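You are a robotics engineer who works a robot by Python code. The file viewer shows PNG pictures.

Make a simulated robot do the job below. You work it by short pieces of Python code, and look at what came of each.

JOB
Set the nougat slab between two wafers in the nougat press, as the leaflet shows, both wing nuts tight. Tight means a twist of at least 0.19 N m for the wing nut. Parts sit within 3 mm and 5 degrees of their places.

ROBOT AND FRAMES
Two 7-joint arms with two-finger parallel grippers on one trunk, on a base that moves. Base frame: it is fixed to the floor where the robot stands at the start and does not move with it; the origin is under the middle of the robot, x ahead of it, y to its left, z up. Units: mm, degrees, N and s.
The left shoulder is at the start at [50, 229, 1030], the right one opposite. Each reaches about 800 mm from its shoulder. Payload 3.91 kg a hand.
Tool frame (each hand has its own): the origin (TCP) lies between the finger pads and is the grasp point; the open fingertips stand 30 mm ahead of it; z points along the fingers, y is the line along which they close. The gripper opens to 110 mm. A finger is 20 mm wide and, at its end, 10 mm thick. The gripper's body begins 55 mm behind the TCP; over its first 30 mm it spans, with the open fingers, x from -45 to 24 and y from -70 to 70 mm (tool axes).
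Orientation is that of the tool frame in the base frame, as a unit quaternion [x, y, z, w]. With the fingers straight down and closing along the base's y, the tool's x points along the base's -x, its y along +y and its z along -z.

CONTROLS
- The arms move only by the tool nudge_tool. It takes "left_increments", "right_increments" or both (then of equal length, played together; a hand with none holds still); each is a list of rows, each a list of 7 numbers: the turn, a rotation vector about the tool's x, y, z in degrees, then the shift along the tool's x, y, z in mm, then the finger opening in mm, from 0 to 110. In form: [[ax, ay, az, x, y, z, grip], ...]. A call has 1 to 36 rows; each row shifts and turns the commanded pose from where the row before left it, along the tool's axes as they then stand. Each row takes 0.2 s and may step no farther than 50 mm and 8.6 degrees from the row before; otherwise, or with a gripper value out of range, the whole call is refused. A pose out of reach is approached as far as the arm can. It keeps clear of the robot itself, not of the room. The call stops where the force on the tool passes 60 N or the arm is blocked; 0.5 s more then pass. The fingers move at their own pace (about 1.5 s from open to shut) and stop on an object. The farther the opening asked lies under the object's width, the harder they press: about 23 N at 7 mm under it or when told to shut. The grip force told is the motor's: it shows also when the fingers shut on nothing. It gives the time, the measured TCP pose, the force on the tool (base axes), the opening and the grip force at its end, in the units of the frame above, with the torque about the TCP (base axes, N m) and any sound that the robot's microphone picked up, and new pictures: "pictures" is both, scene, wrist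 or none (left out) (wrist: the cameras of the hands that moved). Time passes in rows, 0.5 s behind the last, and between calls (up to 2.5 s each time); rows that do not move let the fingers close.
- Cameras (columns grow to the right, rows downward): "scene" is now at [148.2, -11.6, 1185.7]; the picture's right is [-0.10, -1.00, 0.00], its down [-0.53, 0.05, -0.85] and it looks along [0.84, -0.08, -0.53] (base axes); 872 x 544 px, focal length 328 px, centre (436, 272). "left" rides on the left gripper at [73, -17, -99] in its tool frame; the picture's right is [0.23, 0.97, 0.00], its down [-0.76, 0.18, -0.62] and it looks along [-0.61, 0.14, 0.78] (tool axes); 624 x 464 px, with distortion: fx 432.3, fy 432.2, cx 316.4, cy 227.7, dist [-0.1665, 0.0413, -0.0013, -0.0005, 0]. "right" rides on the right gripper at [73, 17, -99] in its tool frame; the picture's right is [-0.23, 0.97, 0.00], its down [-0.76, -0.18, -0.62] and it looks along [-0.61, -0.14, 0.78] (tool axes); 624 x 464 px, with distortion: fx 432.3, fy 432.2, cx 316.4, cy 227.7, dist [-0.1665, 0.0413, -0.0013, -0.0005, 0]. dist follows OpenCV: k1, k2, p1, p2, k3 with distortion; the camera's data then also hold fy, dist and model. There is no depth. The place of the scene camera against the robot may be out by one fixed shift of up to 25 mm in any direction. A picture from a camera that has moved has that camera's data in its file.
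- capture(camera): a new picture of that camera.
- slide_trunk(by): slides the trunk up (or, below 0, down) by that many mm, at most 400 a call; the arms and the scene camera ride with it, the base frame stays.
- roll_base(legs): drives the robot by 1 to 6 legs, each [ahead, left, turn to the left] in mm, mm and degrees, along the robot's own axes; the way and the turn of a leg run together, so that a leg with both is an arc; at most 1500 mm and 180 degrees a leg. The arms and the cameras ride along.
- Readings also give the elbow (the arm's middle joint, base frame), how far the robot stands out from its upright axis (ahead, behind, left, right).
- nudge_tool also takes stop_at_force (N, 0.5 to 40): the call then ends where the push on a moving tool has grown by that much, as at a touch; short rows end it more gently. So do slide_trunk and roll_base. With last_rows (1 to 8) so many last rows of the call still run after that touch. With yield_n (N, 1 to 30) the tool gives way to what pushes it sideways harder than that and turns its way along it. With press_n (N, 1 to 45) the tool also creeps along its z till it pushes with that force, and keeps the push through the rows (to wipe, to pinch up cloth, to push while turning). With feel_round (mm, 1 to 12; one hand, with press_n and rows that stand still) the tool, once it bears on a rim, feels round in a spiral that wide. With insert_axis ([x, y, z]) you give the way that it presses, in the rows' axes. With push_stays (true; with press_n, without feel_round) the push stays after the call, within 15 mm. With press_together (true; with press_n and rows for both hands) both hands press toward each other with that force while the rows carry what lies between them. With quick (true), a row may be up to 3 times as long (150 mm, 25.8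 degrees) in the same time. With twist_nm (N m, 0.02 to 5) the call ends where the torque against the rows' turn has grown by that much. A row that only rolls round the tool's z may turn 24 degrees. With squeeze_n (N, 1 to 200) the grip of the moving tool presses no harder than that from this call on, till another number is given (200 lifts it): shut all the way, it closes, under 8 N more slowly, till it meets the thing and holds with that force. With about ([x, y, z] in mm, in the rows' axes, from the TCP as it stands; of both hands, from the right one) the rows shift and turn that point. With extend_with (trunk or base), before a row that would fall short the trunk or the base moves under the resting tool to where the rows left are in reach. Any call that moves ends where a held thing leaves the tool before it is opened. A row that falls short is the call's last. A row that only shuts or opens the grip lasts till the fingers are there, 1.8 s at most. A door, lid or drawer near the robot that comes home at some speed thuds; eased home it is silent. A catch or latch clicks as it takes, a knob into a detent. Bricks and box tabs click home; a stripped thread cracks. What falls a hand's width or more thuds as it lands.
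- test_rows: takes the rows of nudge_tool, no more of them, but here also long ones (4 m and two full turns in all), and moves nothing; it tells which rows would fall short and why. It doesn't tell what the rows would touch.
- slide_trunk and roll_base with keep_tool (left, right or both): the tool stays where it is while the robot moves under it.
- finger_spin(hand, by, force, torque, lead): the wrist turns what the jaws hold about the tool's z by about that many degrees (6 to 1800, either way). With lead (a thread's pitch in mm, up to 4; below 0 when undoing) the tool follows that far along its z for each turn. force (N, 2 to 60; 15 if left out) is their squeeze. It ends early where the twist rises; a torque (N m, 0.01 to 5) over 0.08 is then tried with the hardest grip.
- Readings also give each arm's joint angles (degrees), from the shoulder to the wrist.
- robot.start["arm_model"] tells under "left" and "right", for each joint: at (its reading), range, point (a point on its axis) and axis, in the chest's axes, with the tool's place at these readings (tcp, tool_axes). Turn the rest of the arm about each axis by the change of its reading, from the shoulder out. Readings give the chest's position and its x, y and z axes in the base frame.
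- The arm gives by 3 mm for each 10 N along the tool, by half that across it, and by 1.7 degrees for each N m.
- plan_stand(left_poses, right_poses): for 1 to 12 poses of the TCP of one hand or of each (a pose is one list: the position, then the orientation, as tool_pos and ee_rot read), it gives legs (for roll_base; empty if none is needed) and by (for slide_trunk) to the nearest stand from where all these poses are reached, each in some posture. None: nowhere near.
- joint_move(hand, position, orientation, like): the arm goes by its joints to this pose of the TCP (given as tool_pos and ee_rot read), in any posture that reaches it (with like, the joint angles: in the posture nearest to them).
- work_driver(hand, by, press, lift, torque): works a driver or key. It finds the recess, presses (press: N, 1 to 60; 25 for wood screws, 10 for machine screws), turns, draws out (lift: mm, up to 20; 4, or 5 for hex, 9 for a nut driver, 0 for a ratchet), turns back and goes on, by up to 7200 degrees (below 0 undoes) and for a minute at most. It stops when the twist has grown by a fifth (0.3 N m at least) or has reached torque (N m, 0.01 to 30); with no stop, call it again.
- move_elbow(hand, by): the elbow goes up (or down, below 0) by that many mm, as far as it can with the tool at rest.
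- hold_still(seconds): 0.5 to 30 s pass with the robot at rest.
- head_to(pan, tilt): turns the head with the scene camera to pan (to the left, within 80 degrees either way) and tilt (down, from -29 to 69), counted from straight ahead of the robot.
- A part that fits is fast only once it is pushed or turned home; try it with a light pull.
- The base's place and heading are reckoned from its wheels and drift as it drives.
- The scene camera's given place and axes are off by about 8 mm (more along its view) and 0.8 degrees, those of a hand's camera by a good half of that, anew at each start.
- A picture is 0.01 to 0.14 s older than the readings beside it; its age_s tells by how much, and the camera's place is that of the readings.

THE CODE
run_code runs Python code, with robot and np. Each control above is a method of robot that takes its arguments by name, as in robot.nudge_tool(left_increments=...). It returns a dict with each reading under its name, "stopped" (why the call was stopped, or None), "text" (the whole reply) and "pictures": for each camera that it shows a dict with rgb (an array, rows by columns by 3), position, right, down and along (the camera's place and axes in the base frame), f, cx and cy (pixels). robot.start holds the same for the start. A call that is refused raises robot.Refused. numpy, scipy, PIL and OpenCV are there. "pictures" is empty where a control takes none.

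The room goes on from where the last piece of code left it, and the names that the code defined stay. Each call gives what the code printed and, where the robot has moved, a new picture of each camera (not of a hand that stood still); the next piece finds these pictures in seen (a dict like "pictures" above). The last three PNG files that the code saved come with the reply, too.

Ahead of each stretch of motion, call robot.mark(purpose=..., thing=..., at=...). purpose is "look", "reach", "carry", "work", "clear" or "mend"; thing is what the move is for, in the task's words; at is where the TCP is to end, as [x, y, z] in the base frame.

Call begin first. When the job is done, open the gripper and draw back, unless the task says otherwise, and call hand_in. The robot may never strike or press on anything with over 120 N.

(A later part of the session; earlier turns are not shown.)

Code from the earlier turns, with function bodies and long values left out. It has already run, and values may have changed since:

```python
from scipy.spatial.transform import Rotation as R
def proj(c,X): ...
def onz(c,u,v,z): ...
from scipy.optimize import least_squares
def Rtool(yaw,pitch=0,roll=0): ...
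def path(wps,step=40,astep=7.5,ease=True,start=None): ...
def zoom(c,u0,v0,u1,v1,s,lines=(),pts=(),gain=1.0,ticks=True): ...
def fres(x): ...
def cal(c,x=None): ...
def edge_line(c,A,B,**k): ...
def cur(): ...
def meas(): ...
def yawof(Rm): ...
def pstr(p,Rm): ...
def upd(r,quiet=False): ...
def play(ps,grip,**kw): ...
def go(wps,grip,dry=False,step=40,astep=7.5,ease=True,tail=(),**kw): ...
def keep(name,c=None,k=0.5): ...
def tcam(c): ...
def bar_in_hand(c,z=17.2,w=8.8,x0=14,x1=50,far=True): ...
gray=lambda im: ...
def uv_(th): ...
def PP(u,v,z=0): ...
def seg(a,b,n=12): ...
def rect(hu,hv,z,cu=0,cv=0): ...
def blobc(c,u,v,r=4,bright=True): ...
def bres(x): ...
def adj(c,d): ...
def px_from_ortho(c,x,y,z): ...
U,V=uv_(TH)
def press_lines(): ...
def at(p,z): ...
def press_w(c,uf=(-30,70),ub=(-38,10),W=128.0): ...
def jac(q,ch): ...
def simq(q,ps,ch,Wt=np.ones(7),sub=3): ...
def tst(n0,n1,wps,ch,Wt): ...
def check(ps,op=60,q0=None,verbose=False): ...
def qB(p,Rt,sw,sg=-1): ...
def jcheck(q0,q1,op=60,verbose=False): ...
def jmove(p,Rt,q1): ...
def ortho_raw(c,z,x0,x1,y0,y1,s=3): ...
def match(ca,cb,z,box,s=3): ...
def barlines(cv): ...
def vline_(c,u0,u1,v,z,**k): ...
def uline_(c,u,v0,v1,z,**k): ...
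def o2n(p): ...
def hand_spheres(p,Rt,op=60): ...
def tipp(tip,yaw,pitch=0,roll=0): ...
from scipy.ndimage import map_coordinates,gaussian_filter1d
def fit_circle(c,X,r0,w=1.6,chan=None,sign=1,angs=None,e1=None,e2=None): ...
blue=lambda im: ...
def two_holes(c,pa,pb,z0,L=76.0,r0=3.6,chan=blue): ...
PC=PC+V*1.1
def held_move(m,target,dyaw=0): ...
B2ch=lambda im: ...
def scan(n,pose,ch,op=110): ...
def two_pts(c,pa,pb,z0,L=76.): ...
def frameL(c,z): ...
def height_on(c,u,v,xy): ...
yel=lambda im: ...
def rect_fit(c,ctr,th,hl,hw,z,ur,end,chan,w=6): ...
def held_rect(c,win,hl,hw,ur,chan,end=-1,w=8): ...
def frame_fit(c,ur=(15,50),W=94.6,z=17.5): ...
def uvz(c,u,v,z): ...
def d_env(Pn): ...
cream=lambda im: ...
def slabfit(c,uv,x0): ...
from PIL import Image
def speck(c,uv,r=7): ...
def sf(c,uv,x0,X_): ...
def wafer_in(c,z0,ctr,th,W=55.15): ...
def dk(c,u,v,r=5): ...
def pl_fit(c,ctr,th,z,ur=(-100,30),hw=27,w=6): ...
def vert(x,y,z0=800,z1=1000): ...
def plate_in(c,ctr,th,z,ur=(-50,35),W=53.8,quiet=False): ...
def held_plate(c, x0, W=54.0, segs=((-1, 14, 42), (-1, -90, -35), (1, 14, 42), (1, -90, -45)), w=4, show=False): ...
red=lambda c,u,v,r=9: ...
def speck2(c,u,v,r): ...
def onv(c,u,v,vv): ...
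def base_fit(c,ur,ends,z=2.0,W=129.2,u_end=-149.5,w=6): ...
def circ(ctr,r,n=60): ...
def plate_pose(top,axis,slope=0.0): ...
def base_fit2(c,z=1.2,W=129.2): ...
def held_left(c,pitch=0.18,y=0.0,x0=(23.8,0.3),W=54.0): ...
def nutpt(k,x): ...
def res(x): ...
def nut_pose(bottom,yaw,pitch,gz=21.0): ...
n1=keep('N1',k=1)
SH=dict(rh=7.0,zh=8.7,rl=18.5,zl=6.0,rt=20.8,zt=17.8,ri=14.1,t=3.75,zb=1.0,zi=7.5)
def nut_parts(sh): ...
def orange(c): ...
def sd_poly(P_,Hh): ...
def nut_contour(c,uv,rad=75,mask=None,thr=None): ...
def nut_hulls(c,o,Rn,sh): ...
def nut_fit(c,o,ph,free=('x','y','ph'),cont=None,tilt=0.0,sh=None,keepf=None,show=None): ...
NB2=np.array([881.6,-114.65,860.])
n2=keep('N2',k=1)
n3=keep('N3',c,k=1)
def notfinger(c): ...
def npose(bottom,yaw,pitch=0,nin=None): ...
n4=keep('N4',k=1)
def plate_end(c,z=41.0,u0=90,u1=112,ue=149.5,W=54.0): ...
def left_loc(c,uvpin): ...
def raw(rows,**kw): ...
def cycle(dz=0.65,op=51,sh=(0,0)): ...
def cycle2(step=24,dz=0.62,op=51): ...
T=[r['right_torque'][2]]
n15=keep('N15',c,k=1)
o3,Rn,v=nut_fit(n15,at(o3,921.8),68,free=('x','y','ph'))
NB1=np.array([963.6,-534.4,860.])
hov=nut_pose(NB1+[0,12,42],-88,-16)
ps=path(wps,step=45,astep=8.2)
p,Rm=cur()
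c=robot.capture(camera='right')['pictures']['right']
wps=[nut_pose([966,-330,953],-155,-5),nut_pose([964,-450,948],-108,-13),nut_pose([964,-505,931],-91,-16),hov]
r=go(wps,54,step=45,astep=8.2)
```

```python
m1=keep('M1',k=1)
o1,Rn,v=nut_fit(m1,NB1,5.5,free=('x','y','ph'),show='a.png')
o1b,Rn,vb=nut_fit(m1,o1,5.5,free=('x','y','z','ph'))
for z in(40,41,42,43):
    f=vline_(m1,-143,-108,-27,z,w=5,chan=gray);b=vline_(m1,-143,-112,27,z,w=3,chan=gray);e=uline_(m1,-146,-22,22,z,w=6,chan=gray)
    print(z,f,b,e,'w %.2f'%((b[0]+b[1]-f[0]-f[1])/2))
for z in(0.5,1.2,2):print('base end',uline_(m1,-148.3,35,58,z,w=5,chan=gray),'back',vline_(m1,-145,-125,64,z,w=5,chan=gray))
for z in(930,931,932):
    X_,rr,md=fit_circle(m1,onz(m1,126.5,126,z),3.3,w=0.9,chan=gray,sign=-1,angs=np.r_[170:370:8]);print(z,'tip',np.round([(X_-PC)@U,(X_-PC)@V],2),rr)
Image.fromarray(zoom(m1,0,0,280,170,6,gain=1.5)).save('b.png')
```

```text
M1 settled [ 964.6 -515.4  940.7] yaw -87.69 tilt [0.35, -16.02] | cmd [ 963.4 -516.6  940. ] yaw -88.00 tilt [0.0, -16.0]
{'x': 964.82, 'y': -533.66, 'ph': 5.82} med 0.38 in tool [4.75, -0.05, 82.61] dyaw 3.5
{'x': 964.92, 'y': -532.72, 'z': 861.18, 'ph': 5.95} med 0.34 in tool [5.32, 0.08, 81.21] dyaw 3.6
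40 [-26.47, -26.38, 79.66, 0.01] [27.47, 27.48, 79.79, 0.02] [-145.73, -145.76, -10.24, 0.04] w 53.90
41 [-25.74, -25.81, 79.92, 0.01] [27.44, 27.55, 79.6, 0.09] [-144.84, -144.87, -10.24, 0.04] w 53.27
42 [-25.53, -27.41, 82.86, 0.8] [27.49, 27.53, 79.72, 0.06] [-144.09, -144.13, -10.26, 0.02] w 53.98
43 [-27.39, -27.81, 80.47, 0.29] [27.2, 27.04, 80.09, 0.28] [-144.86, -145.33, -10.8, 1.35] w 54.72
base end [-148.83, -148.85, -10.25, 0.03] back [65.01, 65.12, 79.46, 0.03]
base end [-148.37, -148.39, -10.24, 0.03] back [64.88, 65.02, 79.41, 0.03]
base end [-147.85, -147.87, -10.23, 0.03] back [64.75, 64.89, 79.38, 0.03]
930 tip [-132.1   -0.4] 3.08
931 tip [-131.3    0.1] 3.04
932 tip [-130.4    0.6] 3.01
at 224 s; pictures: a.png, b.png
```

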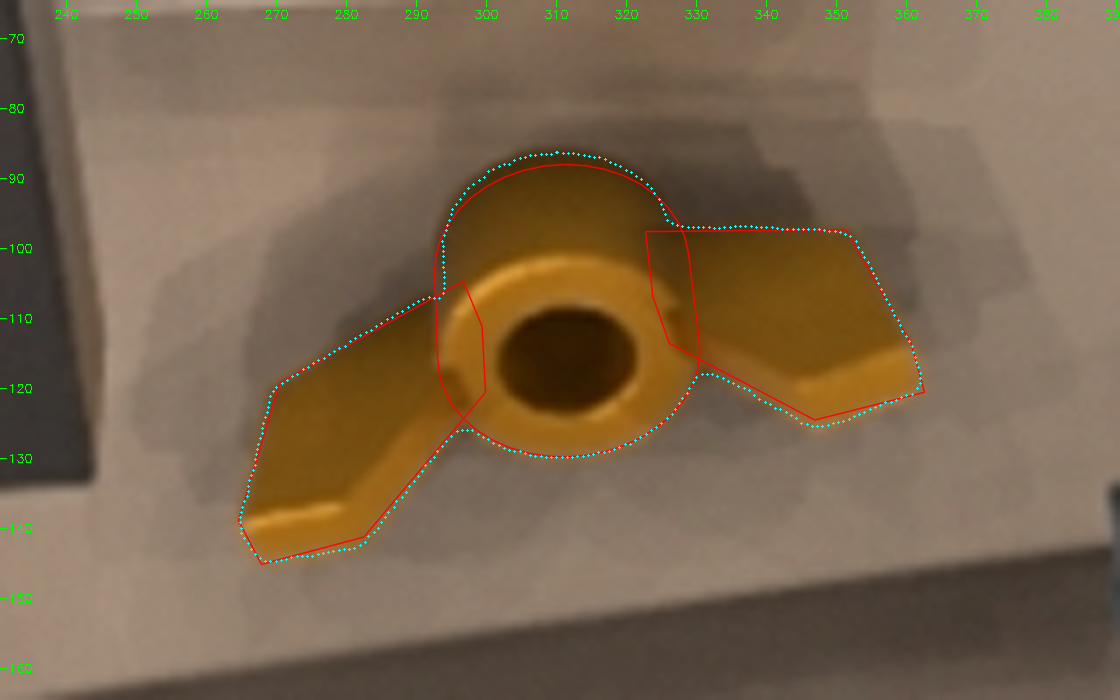

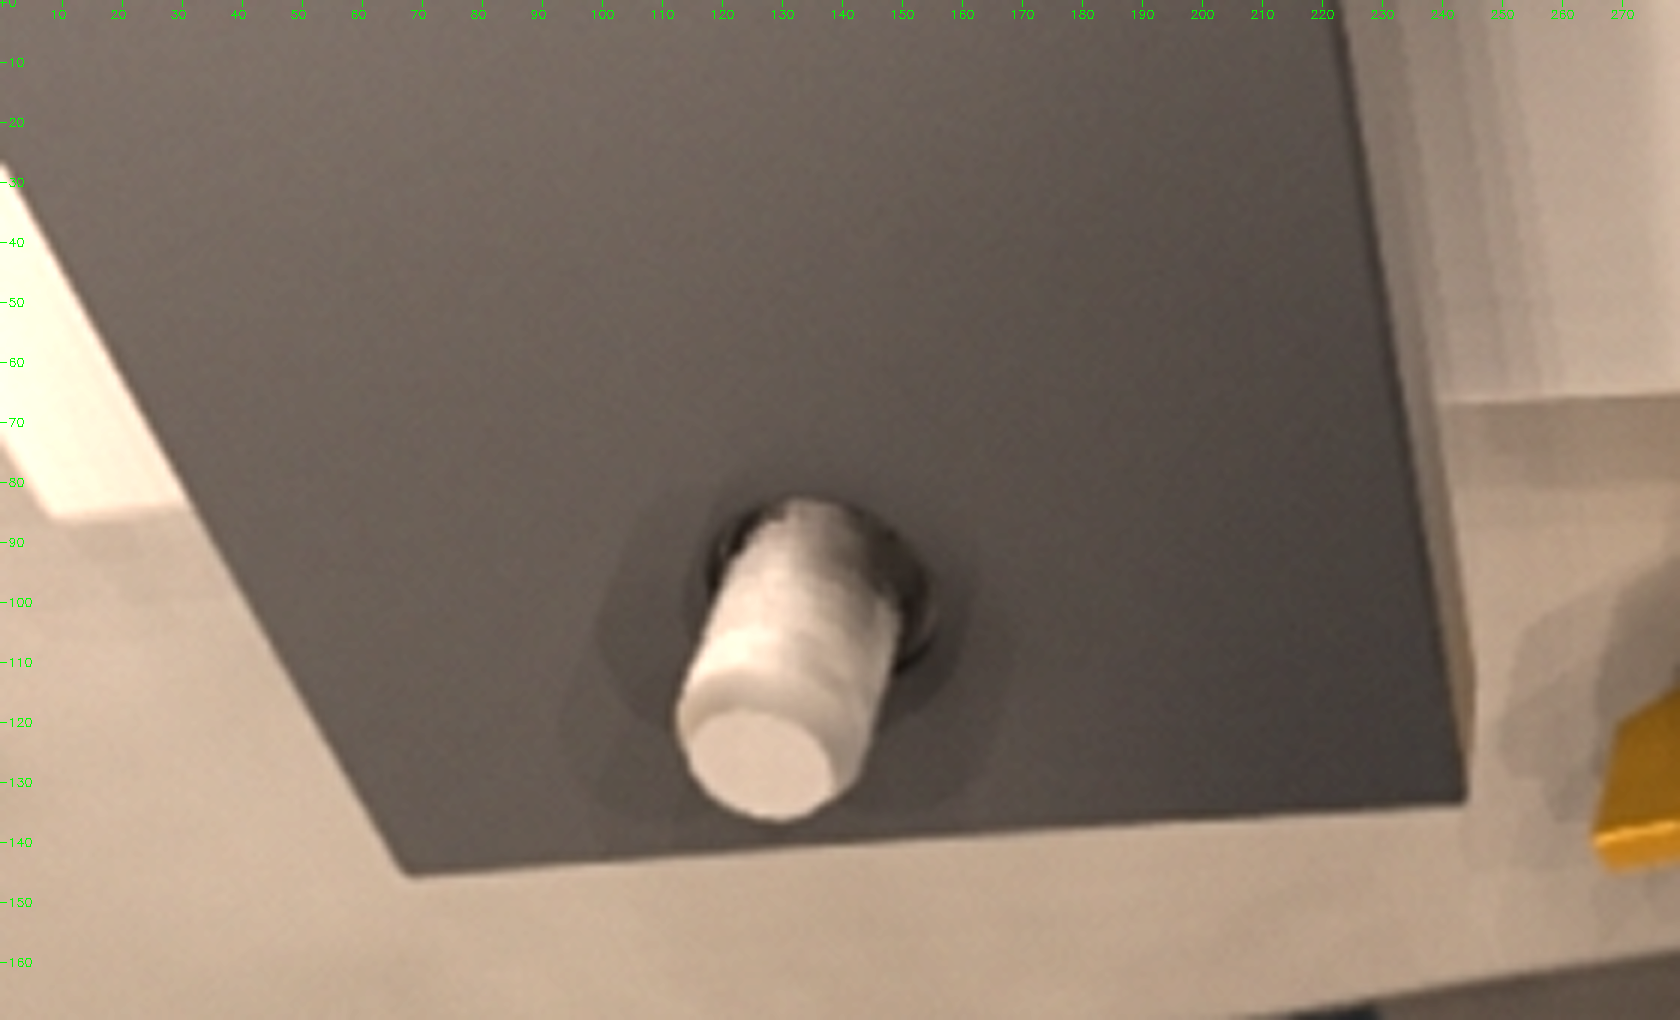

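```python
NB1=np.array([964.8,-533.5,860.])
gp=nut_pose(NB1,-86.5,-16)
robot.mark(purpose='reach',thing='wing nut (right)',at=[float(a) for a in gp[0]])
r=go([(gp[0]+[0,4,18],gp[1]),gp],52,step=13)
m2=keep('M2',robot.capture(camera='right')['pictures']['right'],k=1)
o1,Rn,v=nut_fit(m2,NB1,5.8,free=('x','y','ph'))
o1b,Rn,vb=nut_fit(m2,o1,5.8,free=('x','y','z','ph'),show='a.png')
print('tips in tool',np.round(m2['tRc'].T@(o1+[0,0,17.8]-m2['tpc']),2))
```

```text
rows 6 hand [ 12. 102. 224.] arm [ 47. 120.  97.] margins [ 98.  27.  31.  66. 114.  78.  74.] end q [  37.  114. -116.   73.  -48.   33.  -98.] sw 14 maxstep 2.0
t 226.1 | meas [ 961.3 -529.2  896.5] yaw -86.58 tilt [-0.09, -16.02] F [-0.2, 0.4, 0.2] T [0.01, 0.01, 0.0] open 51.7 gf 0.1
  q [  38.  114. -117.   73.  -47.   33.  -98.] el [782.9, -382.2, 1305.0] sw 13 cl [ 46. 125.  98. 102.] chz 1221.8
   right joints allow a turn about the tool's z of: [330.0, -80.0]
M2 settled [ 963.9 -528.5  896.9] yaw -86.59 tilt [-0.11, -16.02] | cmd [ 964.4 -527.7  898. ] yaw -86.50 tilt [-0.0, -16.0]
{'x': 964.94, 'y': -532.96, 'ph': 5.87} med 0.54 in tool [5.79, 0.69, 36.71] dyaw 2.5
{'x': 964.96, 'y': -532.6, 'z': 860.37, 'ph': 5.99} med 0.55 in tool [6.04, 0.74, 36.25] dyaw 2.6
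tips in tool [ 0.9  0.7 19.6]
at 226 s; pictures: scene, right, a.png
```

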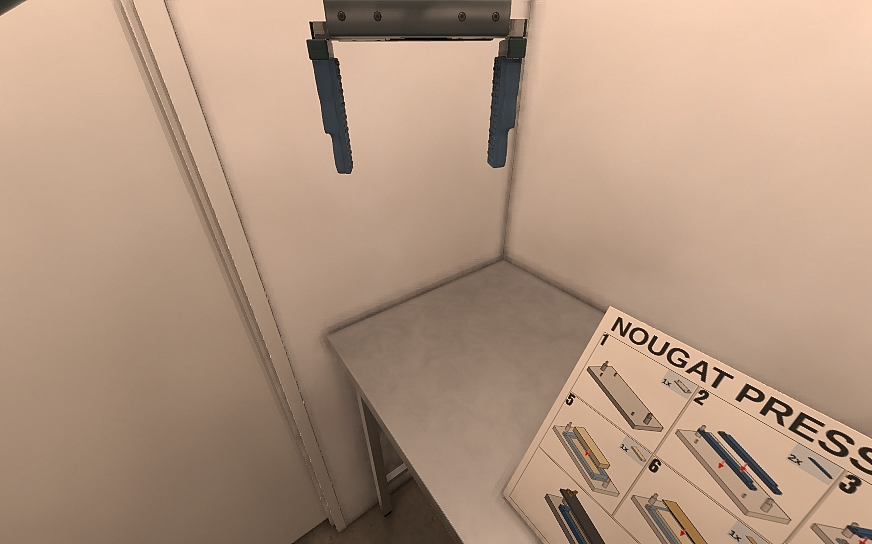

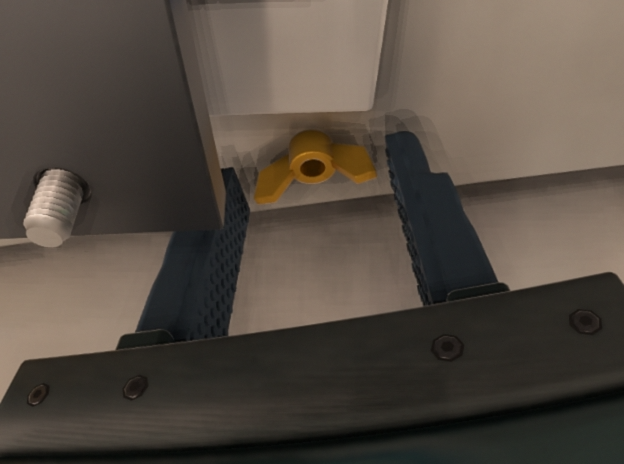

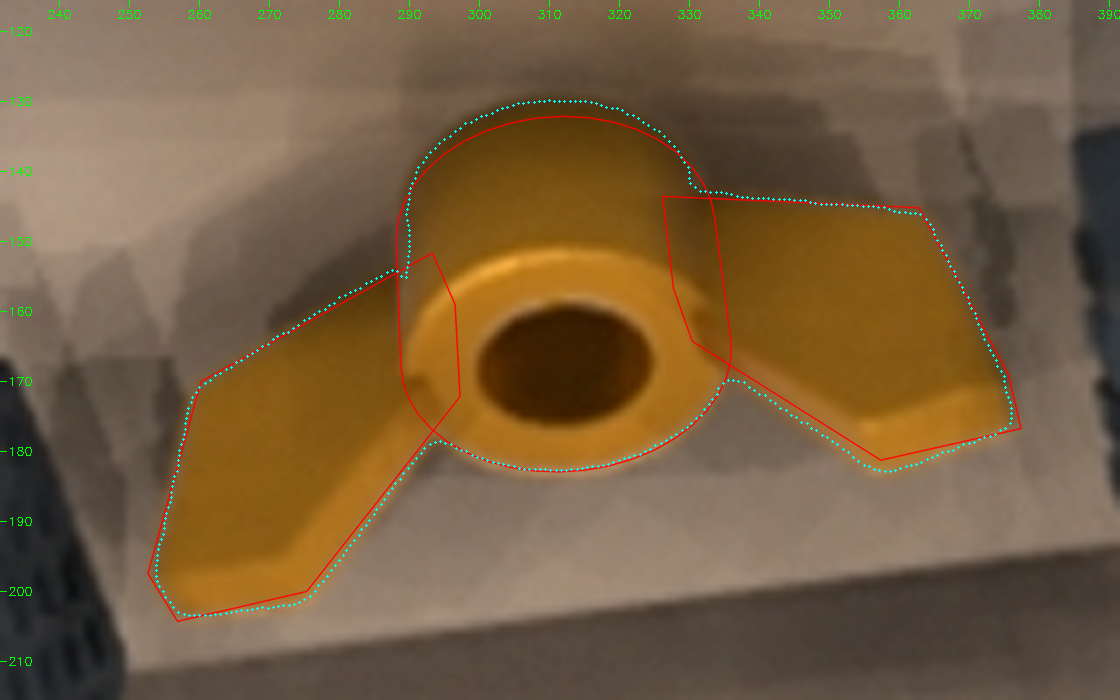

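```python
p,Rm=cur()
r=play([(p+0.4*Rm[:,1],Rm),(p+0.4*Rm[:,1],Rm)],[47,0],squeeze_n=18)
m3=keep('M3',robot.capture(camera='right')['pictures']['right'],k=1)
# joint shape fit on four pictures, bottom of the nut on the table
views=[(n1,NB2,68),(n2,NB2,68),(m1,NB1,5.8),(m2,NB1,5.8)]
conts=[]
for c,o,ph in views:
    o_,_,v_=nut_fit(c,o,ph);ct=nut_contour(c,proj(c,o_+[0,0,10])[0]);hub=proj(c,o_+[0,0,3])[0]
    sc=np.linalg.norm(proj(c,o_+[0,0,3]+8*np.array([np.cos(np.radians(ph)),np.sin(np.radians(ph)),0]))[0]-hub)
    d=ct-hub;bad=(np.abs(d[:,0])>0.6*sc)&(np.abs(d[:,0])<1.25*sc)&(d[:,1]<0.45*sc)
    conts.append((ct[~bad],o_,v_['ph']))
keys=['rh','zh','rl','zl','rt','zt','ri','t','zb','zi','zt2']
SH['zt2']=SH['zt']
def nut_parts(sh):
    t=np.linspace(0,2*np.pi,40,endpoint=False);hub=np.array([[sh['rh']*np.cos(a),sh['rh']*np.sin(a),z] for a in t for z in(0,sh['zh'])])
    prof=[(6,sh['zb']),(sh['rl'],sh['zl']),(sh['rt'],sh['zt']),(sh['ri'],sh['zt2']),(6,sh['zi'])]
    return [hub]+[np.array([[s*r_,e*sh['t']/2,z] for r_,z in prof for e in(-1,1)]) for s in(-1,1)]
def res(x):
    sh=dict(zip(keys,x));out=[]
    for i,((c,_,_),(ct,o_,ph)) in enumerate(zip(views,conts)):
        y=x[len(keys)+4*i:][:4];Rn=R.from_euler('z',y[3],degrees=True).as_matrix()
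        out+=[np.min([sd_poly(ct[::2],h) for h in nut_hulls(c,y[:3],Rn,sh)],0),[(y[2]-859.4)*1.5]]
    return np.concatenate(out)
x0=np.r_[[SH[k] for k in keys],np.concatenate([np.r_[o_,ph] for ct,o_,ph in conts])]
s=least_squares(res,x0,loss='soft_l1',f_scale=0.4,max_nfev=30)
SH2=dict(zip(keys,s.x));print({k:round(float(a),2) for k,a in SH2.items()},np.round(s.x[len(keys):].reshape(4,4),2).tolist(),np.median(np.abs(s.fun)))
```

```text
t 226.9 | meas [ 961.9 -526.9  897.5] yaw -86.58 tilt [-0.09, -16.02] F [0.6, -0.7, 0.7] T [-0.05, -0.02, -0.01] open 40.9 gf 16.4
  q [  37.  114. -116.   73.  -47.   33.  -98.] el [783.7, -384.9, 1305.1] sw 13 cl [ 46. 124.  98. 102.] chz 1221.8
   right joints allow a turn about the tool's z of: [330.0, -80.0]
M3 settled [ 963.9 -529.3  897.1] yaw -86.56 tilt [-0.07, -16.08] | cmd [ 964.3 -528.4  896.9] yaw -86.59 tilt [-0.11, -16.02]
{'x': 881.57, 'y': -114.64, 'ph': 68.0} med 0.17 in tool [3.7, 0.65, 78.81] dyaw 0.2
{'x': 881.71, 'y': -113.17, 'ph': 67.88} med 0.37 in tool [2.71, -0.7, 39.19] dyaw 0.1
{'x': 964.82, 'y': -533.66, 'ph': 5.81} med 0.38 in tool [4.75, -0.05, 82.61] dyaw 3.5
{'x': 964.94, 'y': -532.96, 'ph': 5.87} med 0.54 in tool [5.79, 0.69, 36.71] dyaw 2.5
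{'rh': 8.0, 'zh': 9.96, 'rl': 18.62, 'zl': 7.25, 'rt': 20.76, 'zt': 18.94, 'ri': 14.24, 't': 3.38, 'zb': 1.04, 'zi': 9.32, 'zt2': 20.04} [[881.31, -114.49, 859.52, 68.0], [881.65, -113.15, 858.91, 67.85], [964.85, -532.83, 859.9, 5.87], [964.91, -532.74, 859.09, 5.81]] 0.13133017673994807
at 227 s; pictures: scene, right
```

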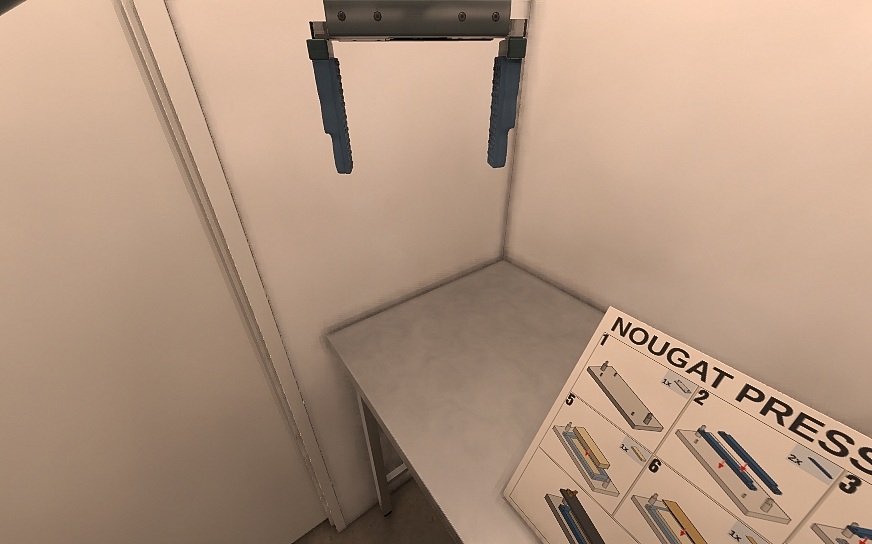

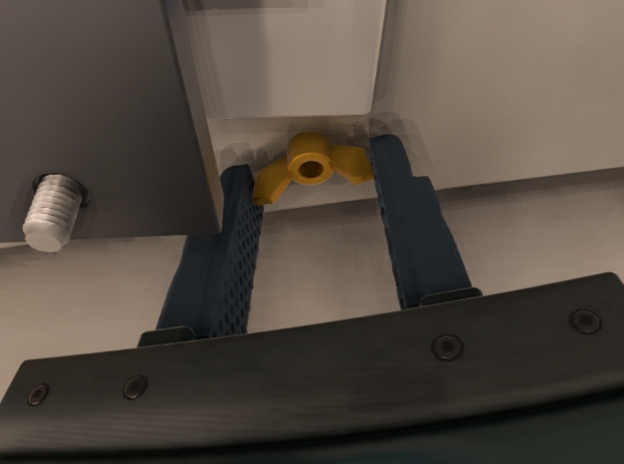

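```python
SH=dict(SH2)
def goodc(c,o,ph):
    ct=nut_contour(c,proj(c,o+[0,0,10])[0]);hub=proj(c,o+[0,0,3])[0];a=np.array([np.cos(np.radians(ph)),np.sin(np.radians(ph)),0])
    sc=np.linalg.norm(proj(c,o+[0,0,3]+8*a)[0]-hub);d=ct-hub
    bad=(np.abs(d[:,0])>0.6*sc)&(np.abs(d[:,0])<1.25*sc)&(d[:,1]<0.45*sc)
    for s_ in(-1,1): bad|=np.linalg.norm(ct-proj(c,o+[0,0,18]+s_*21*a)[0],axis=1)<9
    return ct[~bad]
o0=np.array([964.6,-533.3,859.3])
oa,Rn,v=nut_fit(m3,o0,5.8,free=('x','y','ph'),cont=goodc(m3,o0,5.8))
ob,Rn,v=nut_fit(m3,oa,5.8,free=('x','y','z','ph'),cont=goodc(m3,oa,5.8),show='a.png')
nut_fit(m3,oa,5.8,free=('x','y','z','ph','tilt'),cont=goodc(m3,oa,5.8))
nut_fit(n3,np.array([882.3,-114,859]),68,free=('x','y','z','ph'),cont=goodc(n3,np.array([882.3,-114,859]),68))
NIN1=m3['tRc'].T@((oa+ob)/2-m3['tpc']);print(NIN1)
PR=PP(-131.3,0.0,0)[:2]
p,Rm=cur()
wps=[(p+[0,3,45],Rm),npose([952,-510,936],-65,-16,NIN1),npose(at(PR,938),-20,-16,NIN1)]
ps=path(wps,step=30);qs=check(ps,42,verbose=True)
```

```text
{'x': 964.22, 'y': -534.11, 'ph': 5.7} med 0.12 in tool [5.87, -0.0, 37.64] dyaw 2.3
{'x': 964.22, 'y': -534.26, 'z': 859.15, 'ph': 5.64} med 0.10 in tool [5.77, -0.02, 37.82] dyaw 2.2
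{'x': 964.22, 'y': -534.26, 'z': 859.15, 'ph': 5.64, 'tilt': -0.0} med 0.10 in tool [5.77, -0.02, 37.82] dyaw 2.2
{'x': 882.82, 'y': -114.32, 'z': 857.57, 'ph': 67.73} med 0.20 in tool [-0.16, -0.04, 40.48] dyaw 0.0
[ 5.8 -0.  37.7]
[ 964. -529.  910.] [  36.  116. -114.   74.  -48.   34.  -98.] 15 [ 11. 103. 234.] [ 46. 122. 104.]
[ 964. -527.  934.] [  34.  119. -110.   76.  -49.   37.  -97.] 16 [ 12. 103. 230.] [ 48. 122. 114.]
[ 961. -521.  958.] [  33.  124. -107.   80.  -51.   37. -100.] 19 [ 15. 105. 221.] [ 53. 129. 126.]
[ 957. -515.  967.] [  33.  127. -106.   84.  -54.   35. -105.] 20 [ 16. 109. 210.] [ 58. 140. 134.]
[ 952. -509.  973.] [  34.  129. -106.   88.  -56.   34. -110.] 22 [ 17. 114. 194.] [ 62. 150. 140.]
[ 948. -503.  974.] [  35.  131. -106.   91.  -59.   32. -115.] 23 [ 18. 120. 180.] [ 65. 160. 145.]
[ 943. -497.  975.] [  37.  133. -106.   93.  -61.   30. -120.] 24 [ 20. 126. 169.] [ 67. 170. 147.]
[ 939. -492.  975.] [  39.  134. -107.   95.  -63.   29. -126.] 26 [ 22. 133. 160.] [ 69. 179. 150.]
[ 934. -486.  975.] [  41.  136. -108.   97.  -64.   29. -132.] 28 [ 24. 141. 153.] [ 69. 188. 152.]
[ 929. -482.  976.] [  44.  138. -108.   99.  -66.   28. -139.] 31 [ 27. 150. 148.] [ 69. 196. 150.]
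[ 925. -477.  976.] [  47.  140. -109.  100.  -67.   29. -146.] 34 [ 30. 159. 146.] [ 67. 205. 150.]
[ 922. -474.  976.] [  49.  141. -109.  101.  -68.   29. -152.] 36 [ 32. 166. 147.] [ 63. 210. 150.]
[ 920. -473.  976.] [  50.  142. -109.  101.  -68.   30. -154.] 37 [ 33. 169. 147.] [ 61. 212. 150.]
rows 13 hand [ 11. 103. 146.] arm [ 46. 122. 104.] margins [99.  5. 33. 43. 96. 78. 18.] end q [  50.  142. -109.  101.  -68.   30. -154.] sw 37 maxstep 7.0
at 227 s; pictures: a.png
```

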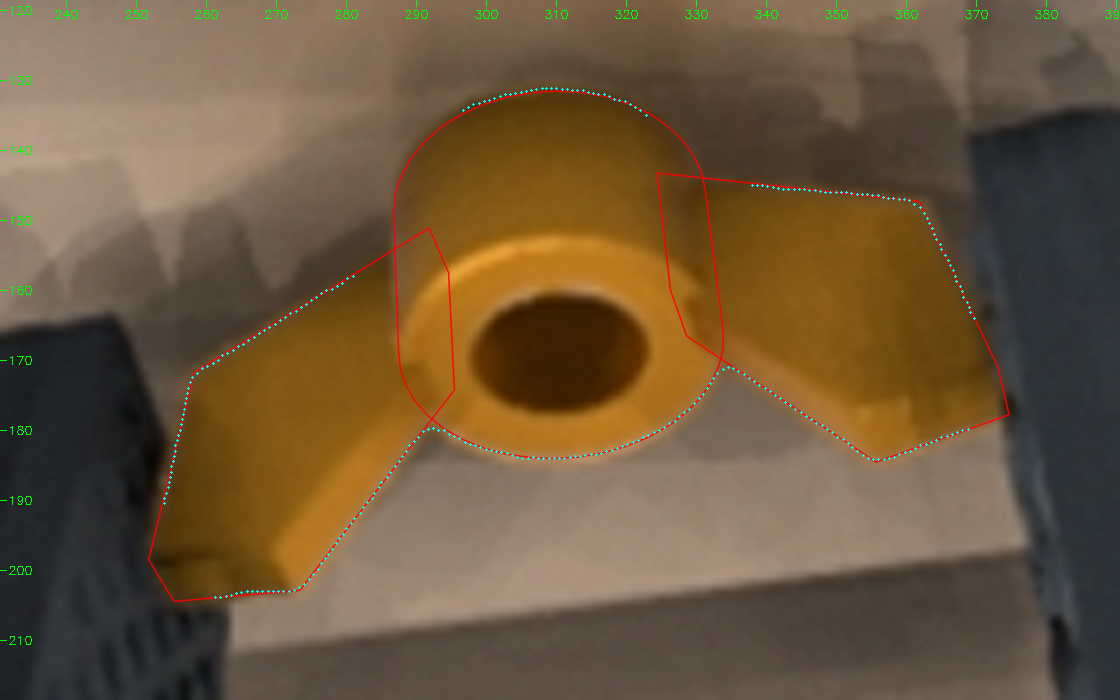

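```python
robot.mark(purpose='carry',thing='wing nut (right)',at=[float(a) for a in npose(at(PR,926.5),-20,-16,NIN1)[0]])
r=go(wps,0,step=30)
m4=keep('M4',robot.capture(camera='right')['pictures']['right'],k=1)
nb=m4['tpc']+m4['tRc']@NIN1;print('nut uvz',np.round([(nb-PC)@U,(nb-PC)@V,nb[2]],2))
ob,Rn,v=nut_fit(m4,nb,72,free=('x','y','z','ph','tilt'),cont=goodc(m4,nb,72))
Image.fromarray(zoom(m4,230,40,450,240,6,gain=1.4,lines=[circ(at(PR,920.3),4),circ(at(PR,931),3.15)])).save('a.png')
```

```text
rows 13 hand [ 11. 103. 146.] arm [ 46. 122. 104.] margins [99.  5. 33. 43. 96. 78. 18.] end q [  50.  142. -109.  101.  -68.   30. -154.] sw 37 maxstep 7.0
t 230.0 | meas [ 915.4 -471.1  977.1] yaw -20.02 tilt [-0.1, -16.44] F [-0.4, 0.9, 0.3] T [0.02, -0.03, -0.03] open 40.9 gf 16.1
  q [  50.  143. -110.  103.  -68.   28. -154.] el [655.0, -426.3, 1369.8] sw 36 cl [ 61. 219. 149. 186.] chz 1221.8
   right joints allow a turn about the tool's z of: [360.0, -20.0]
M4 settled [ 916.6 -471.   977.2] yaw -19.91 tilt [-0.14, -16.4] | cmd [ 920.2 -472.9  975.9] yaw -20.00 tilt [-0.0, -16.0]
nut uvz [-130.1   -3.7  939.4]
{'x': 921.03, 'y': -472.52, 'z': 939.67, 'ph': 72.34, 'tilt': -0.43} med 0.11 in tool [6.08, 0.02, 37.35] dyaw 2.2
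at 230 s; pictures: scene, right, a.png
```

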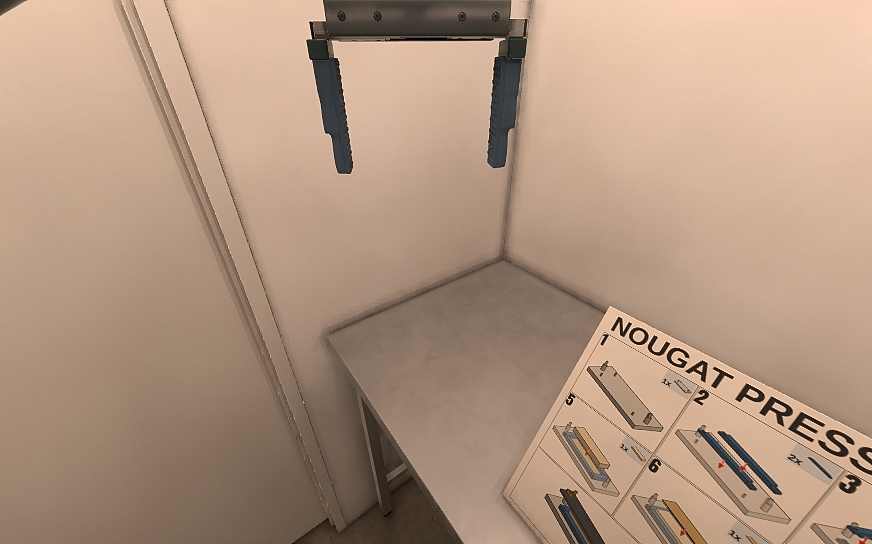

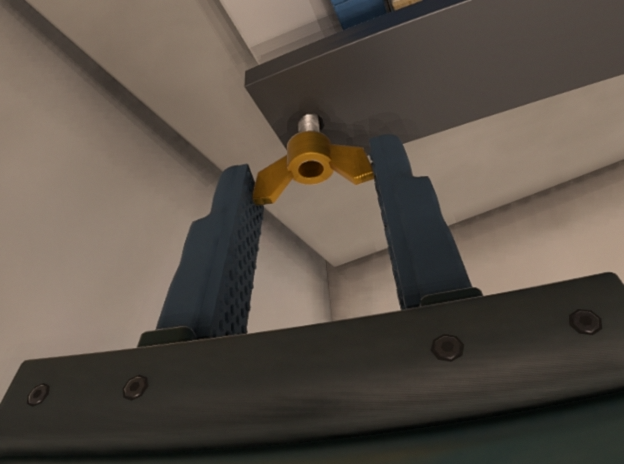

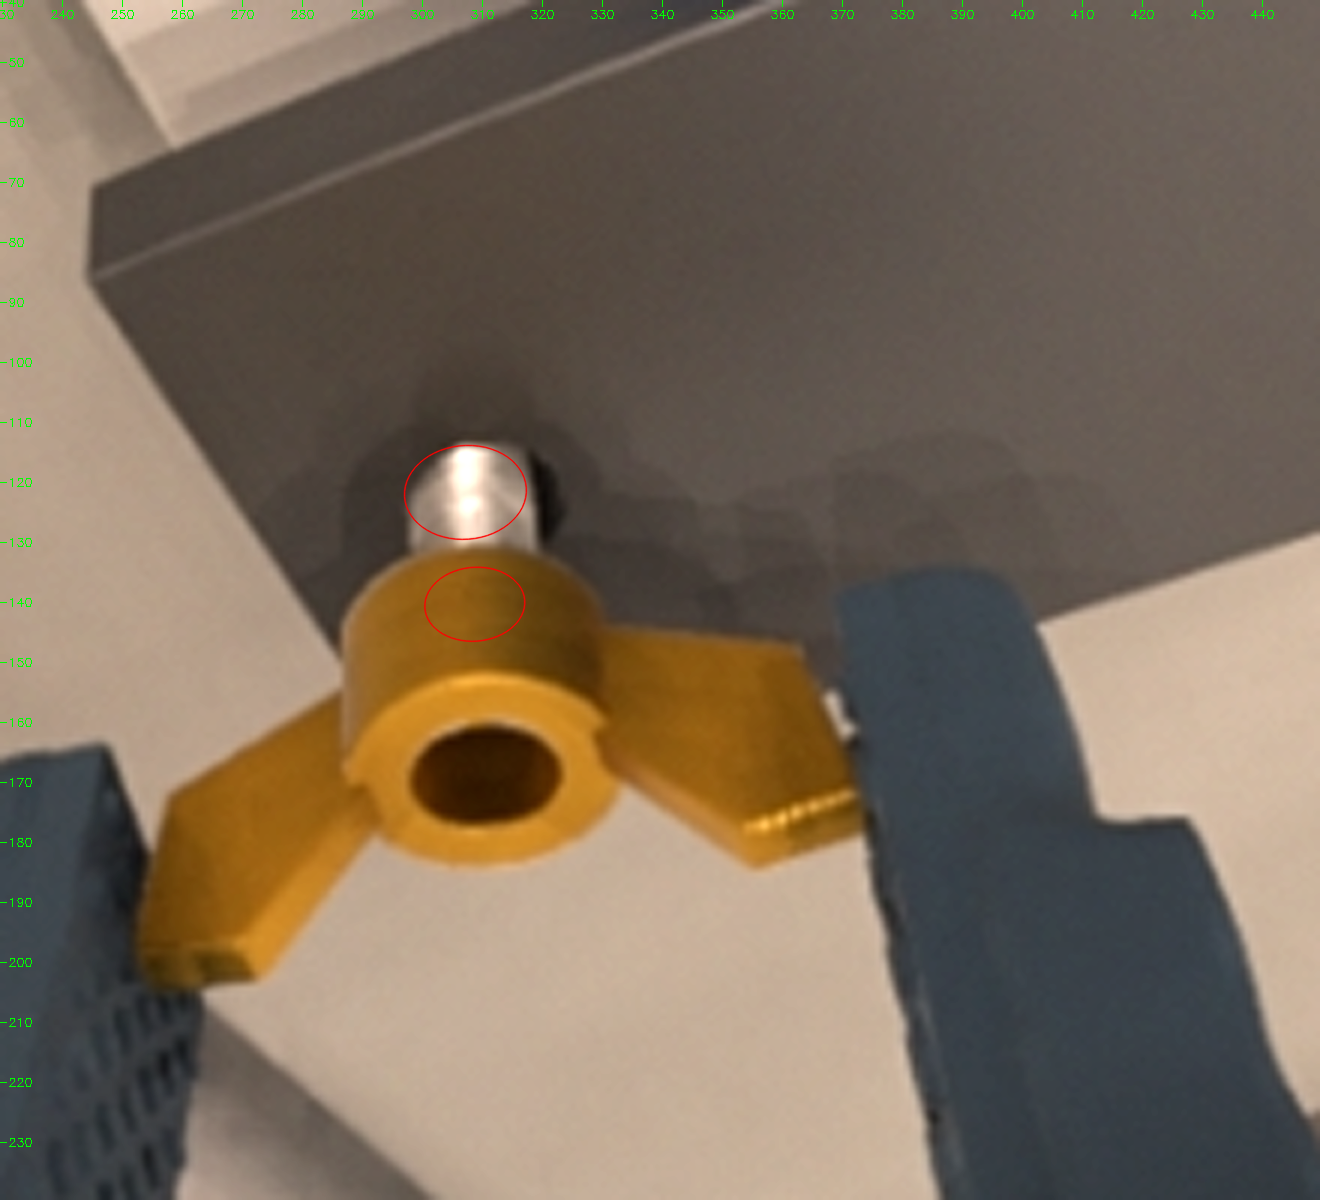

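```python
def ridge_v(c,u0,u1,v,z,w=1.6):
    g=c['rgb'].astype(float).mean(2);out=[]
    for u in np.linspace(u0,u1,25):
        vv=np.arange(v-w,v+w,0.03);uv=proj(c,np.array([PP(u,a,z) for a in vv]))
        pr=gaussian_filter1d(map_coordinates(g,[uv[:,1],uv[:,0]],order=3),4);out.append((u,vv[pr.argmax()]))
    out=np.array(out);pf=np.polyfit(out[:,0],out[:,1],1);return np.polyval(pf,[u0,u1]).round(2).tolist()
def right_loc(c,zs=(39.5,40.3,41.1)):
    for z in zs:
        f=ridge_v(c,-141,-100,-26.3,z);b=vline_(c,-88,-30,27.4,z,w=5,chan=gray);e=uline_(c,-145.5,-22,3,z,w=5,chan=gray)
        fb=vline_(c,-143,-125,-26.4,z-9,w=4,chan=gray)
        print(z,'front ridge',f,'back',b,'end',e,'front bottom',fb)
right_loc(m4)
print('M1 back ridge?');
for z in(40.3,): print(vline_(m1,-143,-108,-26.3,z,w=5,chan=gray),vline_(m1,-143,-112,27.4,z,w=3,chan=gray),uline_(m1,-145.5,-22,22,z,w=4,chan=gray))
print('N4');
for z in(41,41.6): print(z,ridge_v(n4,100,145,-26.6,z),vline_(n4,125,146,27.5,z,w=3,chan=gray),vline_(n4,112,145,-26.6,z-9,w=4,chan=gray))
for vv in(-0.6,0,0.6):
    a=onv(m4,298.0,128,vv);b=onv(m4,319.3,127,vv);print(vv,np.round([(a-PC)@U,(b-PC)@U,(a+b-2*PC)@U/2,a[2],b[2]],2))
print('base end',uline_(m4,-148.3,-30,-3,1.2,w=5,chan=gray))
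print(np.round([(m4['position']-PC)@U,(m4['position']-PC)@V,m4['position'][2]],1))
```

```text
39.5 front ridge [-24.97, -25.09] back [29.03, 28.65, 80.18, 0.03] end [-145.59, -145.51, -10.01, 0.02] front bottom [-25.57, -25.63, 80.0, 0.02]
40.3 front ridge [-25.46, -25.58] back [28.2, 27.84, 80.15, 0.03] end [-145.26, -145.2, -10.06, 0.02] front bottom [-26.01, -26.09, 80.06, 0.02]
41.1 front ridge [-25.93, -26.07] back [27.39, 27.03, 80.16, 0.03] end [-144.96, -144.88, -10.03, 0.02] front bottom [-26.47, -26.54, 80.04, 0.02]
M1 back ridge?
[-26.26, -26.16, 79.62, 0.01] [28.11, 27.54, 80.86, 0.12] [-145.47, -145.49, -10.23, 0.03]
N4
41 [-26.11, -26.21] [27.42, 27.33, 80.03, 0.06] [-26.78, -26.73, 79.72, 0.03]
41.6 [-26.32, -26.4] [26.97, 26.94, 79.88, 0.03] [-26.97, -26.91, 79.71, 0.03]
-0.6 [-135.1 -126.4 -130.7  922.8  926.5]
0 [-135.3 -126.5 -130.9  922.   925.8]
0.6 [-135.5 -126.7 -131.1  921.3  925.1]
base end [-148.9, -149.0, -10.42, 0.02]
[ -93.5 -106.3 1052.1]
at 230 s; pictures: none, as the robot has not moved
```

```python
p,Rm=cur();R2=Rtool(-20,-16.0)
tg=nb-0.85*U+3.3*V+[0,0,-5.6]
pe=(tg-R2@NIN1,R2)
r=play([((p+pe[0])/2+[0,0,1],R2),pe],0)
m5=keep('M5',robot.capture(camera='right')['pictures']['right'],k=1)
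nb=m5['tpc']+m5['tRc']@NIN1;print('nut uvz',np.round([(nb-PC)@U,(nb-PC)@V,nb[2]],2))
right_loc(m5)
Image.fromarray(zoom(m5,270,100,350,190,12,gain=1.4)).save('a.png')
```

```text
t 230.8 | meas [ 920.2 -473.   972. ] yaw -20.04 tilt [-0.25, -15.95] F [0.1, 0.5, -0.1] T [0.02, 0.01, 0.01] open 40.9 gf 16.4
  q [  50.  142. -110.  101.  -68.   29. -155.] el [655.4, -428.9, 1362.7] sw 36 cl [ 60. 214. 150. 180.] chz 1221.8
   right joints allow a turn about the tool's z of: [360.0, -20.0]
M5 settled [ 919.3 -473.4  971.6] yaw -20.16 tilt [-0.28, -15.9] | cmd [ 919.9 -472.4  971.7] yaw -20.00 tilt [0.0, -16.0]
nut uvz [-131.8   -0.8  933.8]
39.5 front ridge [-25.79, -25.6] back [28.22, 28.33, 79.69, 0.03] end [-146.11, -146.21, -10.43, 0.02] front bottom [-26.38, -26.3, 79.54, 0.02]
40.3 front ridge [-26.28, -26.08] back [27.4, 27.52, 79.68, 0.02] end [-145.8, -145.89, -10.4, 0.01] front bottom [-26.83, -26.76, 79.59, 0.02]
41.1 front ridge [-26.76, -26.56] back [26.56, 26.7, 79.66, 0.02] end [-145.48, -145.58, -10.44, 0.01] front bottom [-27.27, -27.21, 79.62, 0.02]
at 231 s; pictures: scene, right, a.png
```

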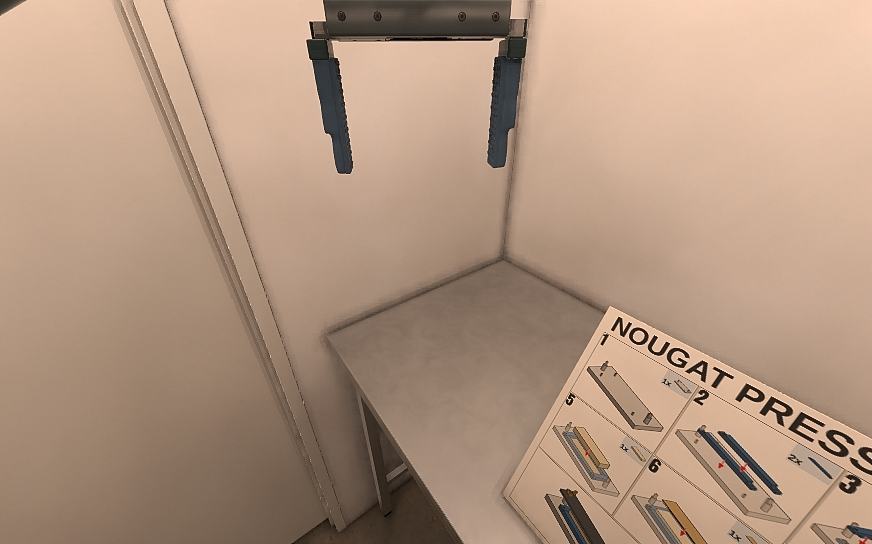

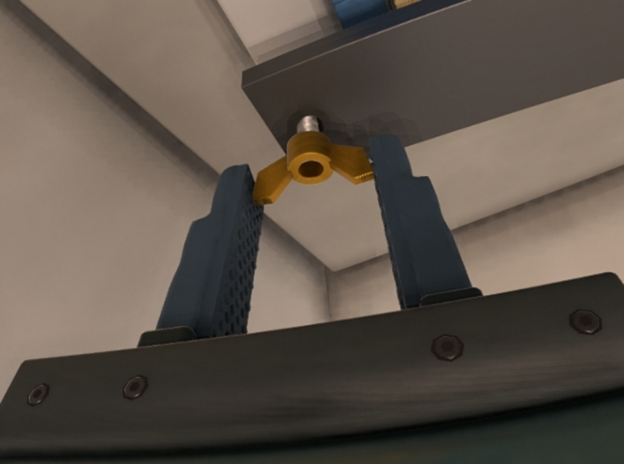

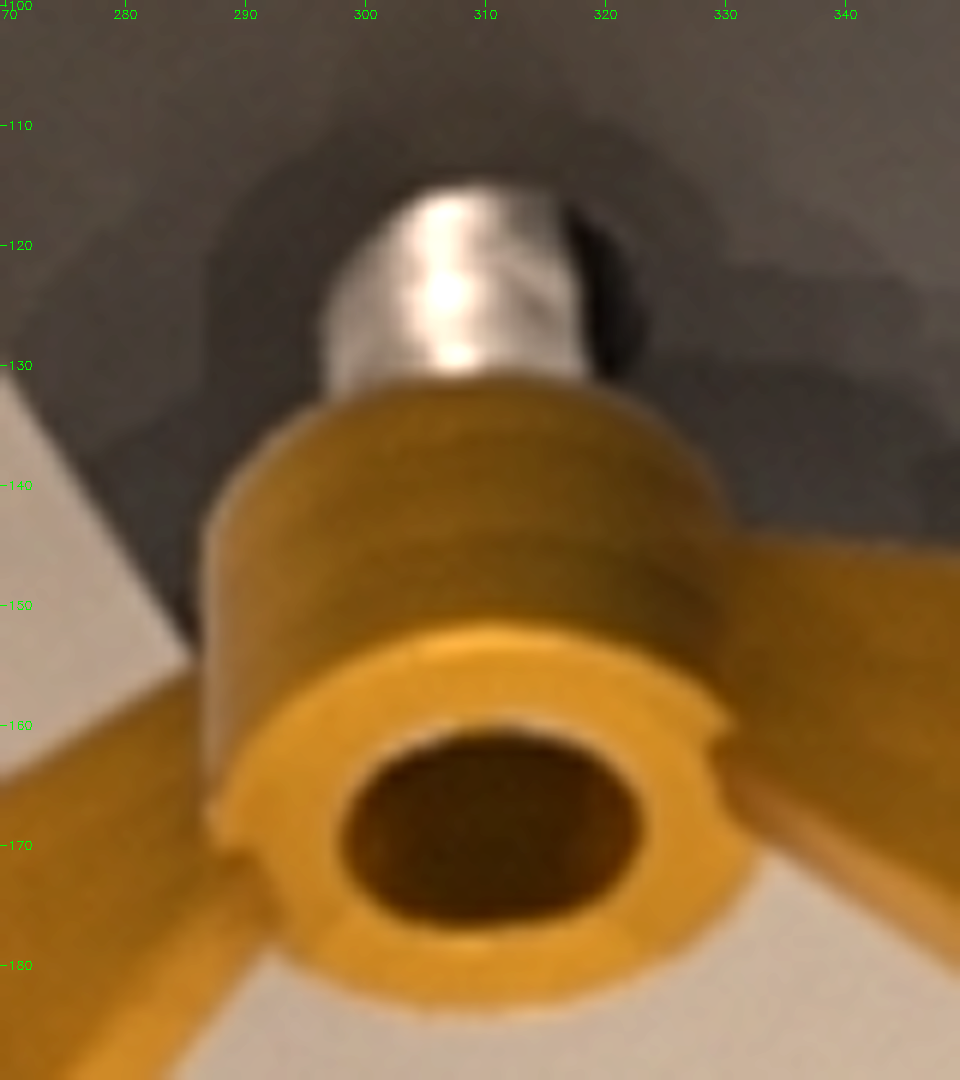

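```python
p,Rm=cur()
p2=p+0.2*U+0.4*V
zs=[1.0,2.0,2.8,3.6,4.4,5.2,6.0,6.8,7.6,8.4,9.2,10.0]
r=play([(p2+[0,0,-z],Rm) for z in zs],0,stop_at_force=3)
m6=keep('M6',robot.capture(camera='right')['pictures']['right'],k=1)
nb=m6['tpc']+m6['tRc']@NIN1;print('nut uvz',np.round([(nb-PC)@U,(nb-PC)@V,nb[2]],2))
ob,Rn,v=nut_fit(m6,nb,72,free=('x','y','z','ph','tilt'),cont=goodc(m6,nb,72))
right_loc(m6,(40.3,41.1))
Image.fromarray(zoom(m6,270,100,350,190,12,gain=1.4)).save('a.png')
```

```text
t 232.2 | meas [ 920.5 -472.3  969.7] yaw -20.16 tilt [-0.27, -15.95] F [0.2, -0.4, -0.3] T [-0.02, 0.02, -0.01] open 40.9 gf 16.3
  q [  50.  141. -110.  101.  -68.   29. -154.] el [657.1, -431.2, 1361.9] sw 36 cl [ 60. 212. 149. 178.] chz 1221.8
   right joints allow a turn about the tool's z of: [360.0, -20.0] | stopped in row 4 (right hand): the force on the tool changed by as much as was asked; the commanded pose now lies on the row's line, as far along as the tool got
M6 settled [ 921.6 -471.   970.9] yaw -20.04 tilt [-0.14, -15.98] | cmd [ 920.5 -472.3  969.7] yaw -20.16 tilt [-0.27, -15.95]
nut uvz [-129.2    1.1  933. ]
{'x': 925.61, 'y': -472.36, 'z': 933.28, 'ph': 72.11, 'tilt': 0.86} med 0.12 in tool [6.32, 0.01, 37.32] dyaw 2.2
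40.3 front ridge [-25.43, -25.33] back [28.71, 28.66, 79.85, 0.02] end [-144.16, -144.23, -10.37, 0.02] front bottom [-26.0, -25.99, 79.79, 0.02]
41.1 front ridge [-25.9, -25.8] back [27.9, 27.84, 79.86, 0.02] end [-144.0, -143.95, -10.09, 0.01] front bottom [-26.45, -26.43, 79.73, 0.02]
at 232 s; pictures: scene, a.png
```

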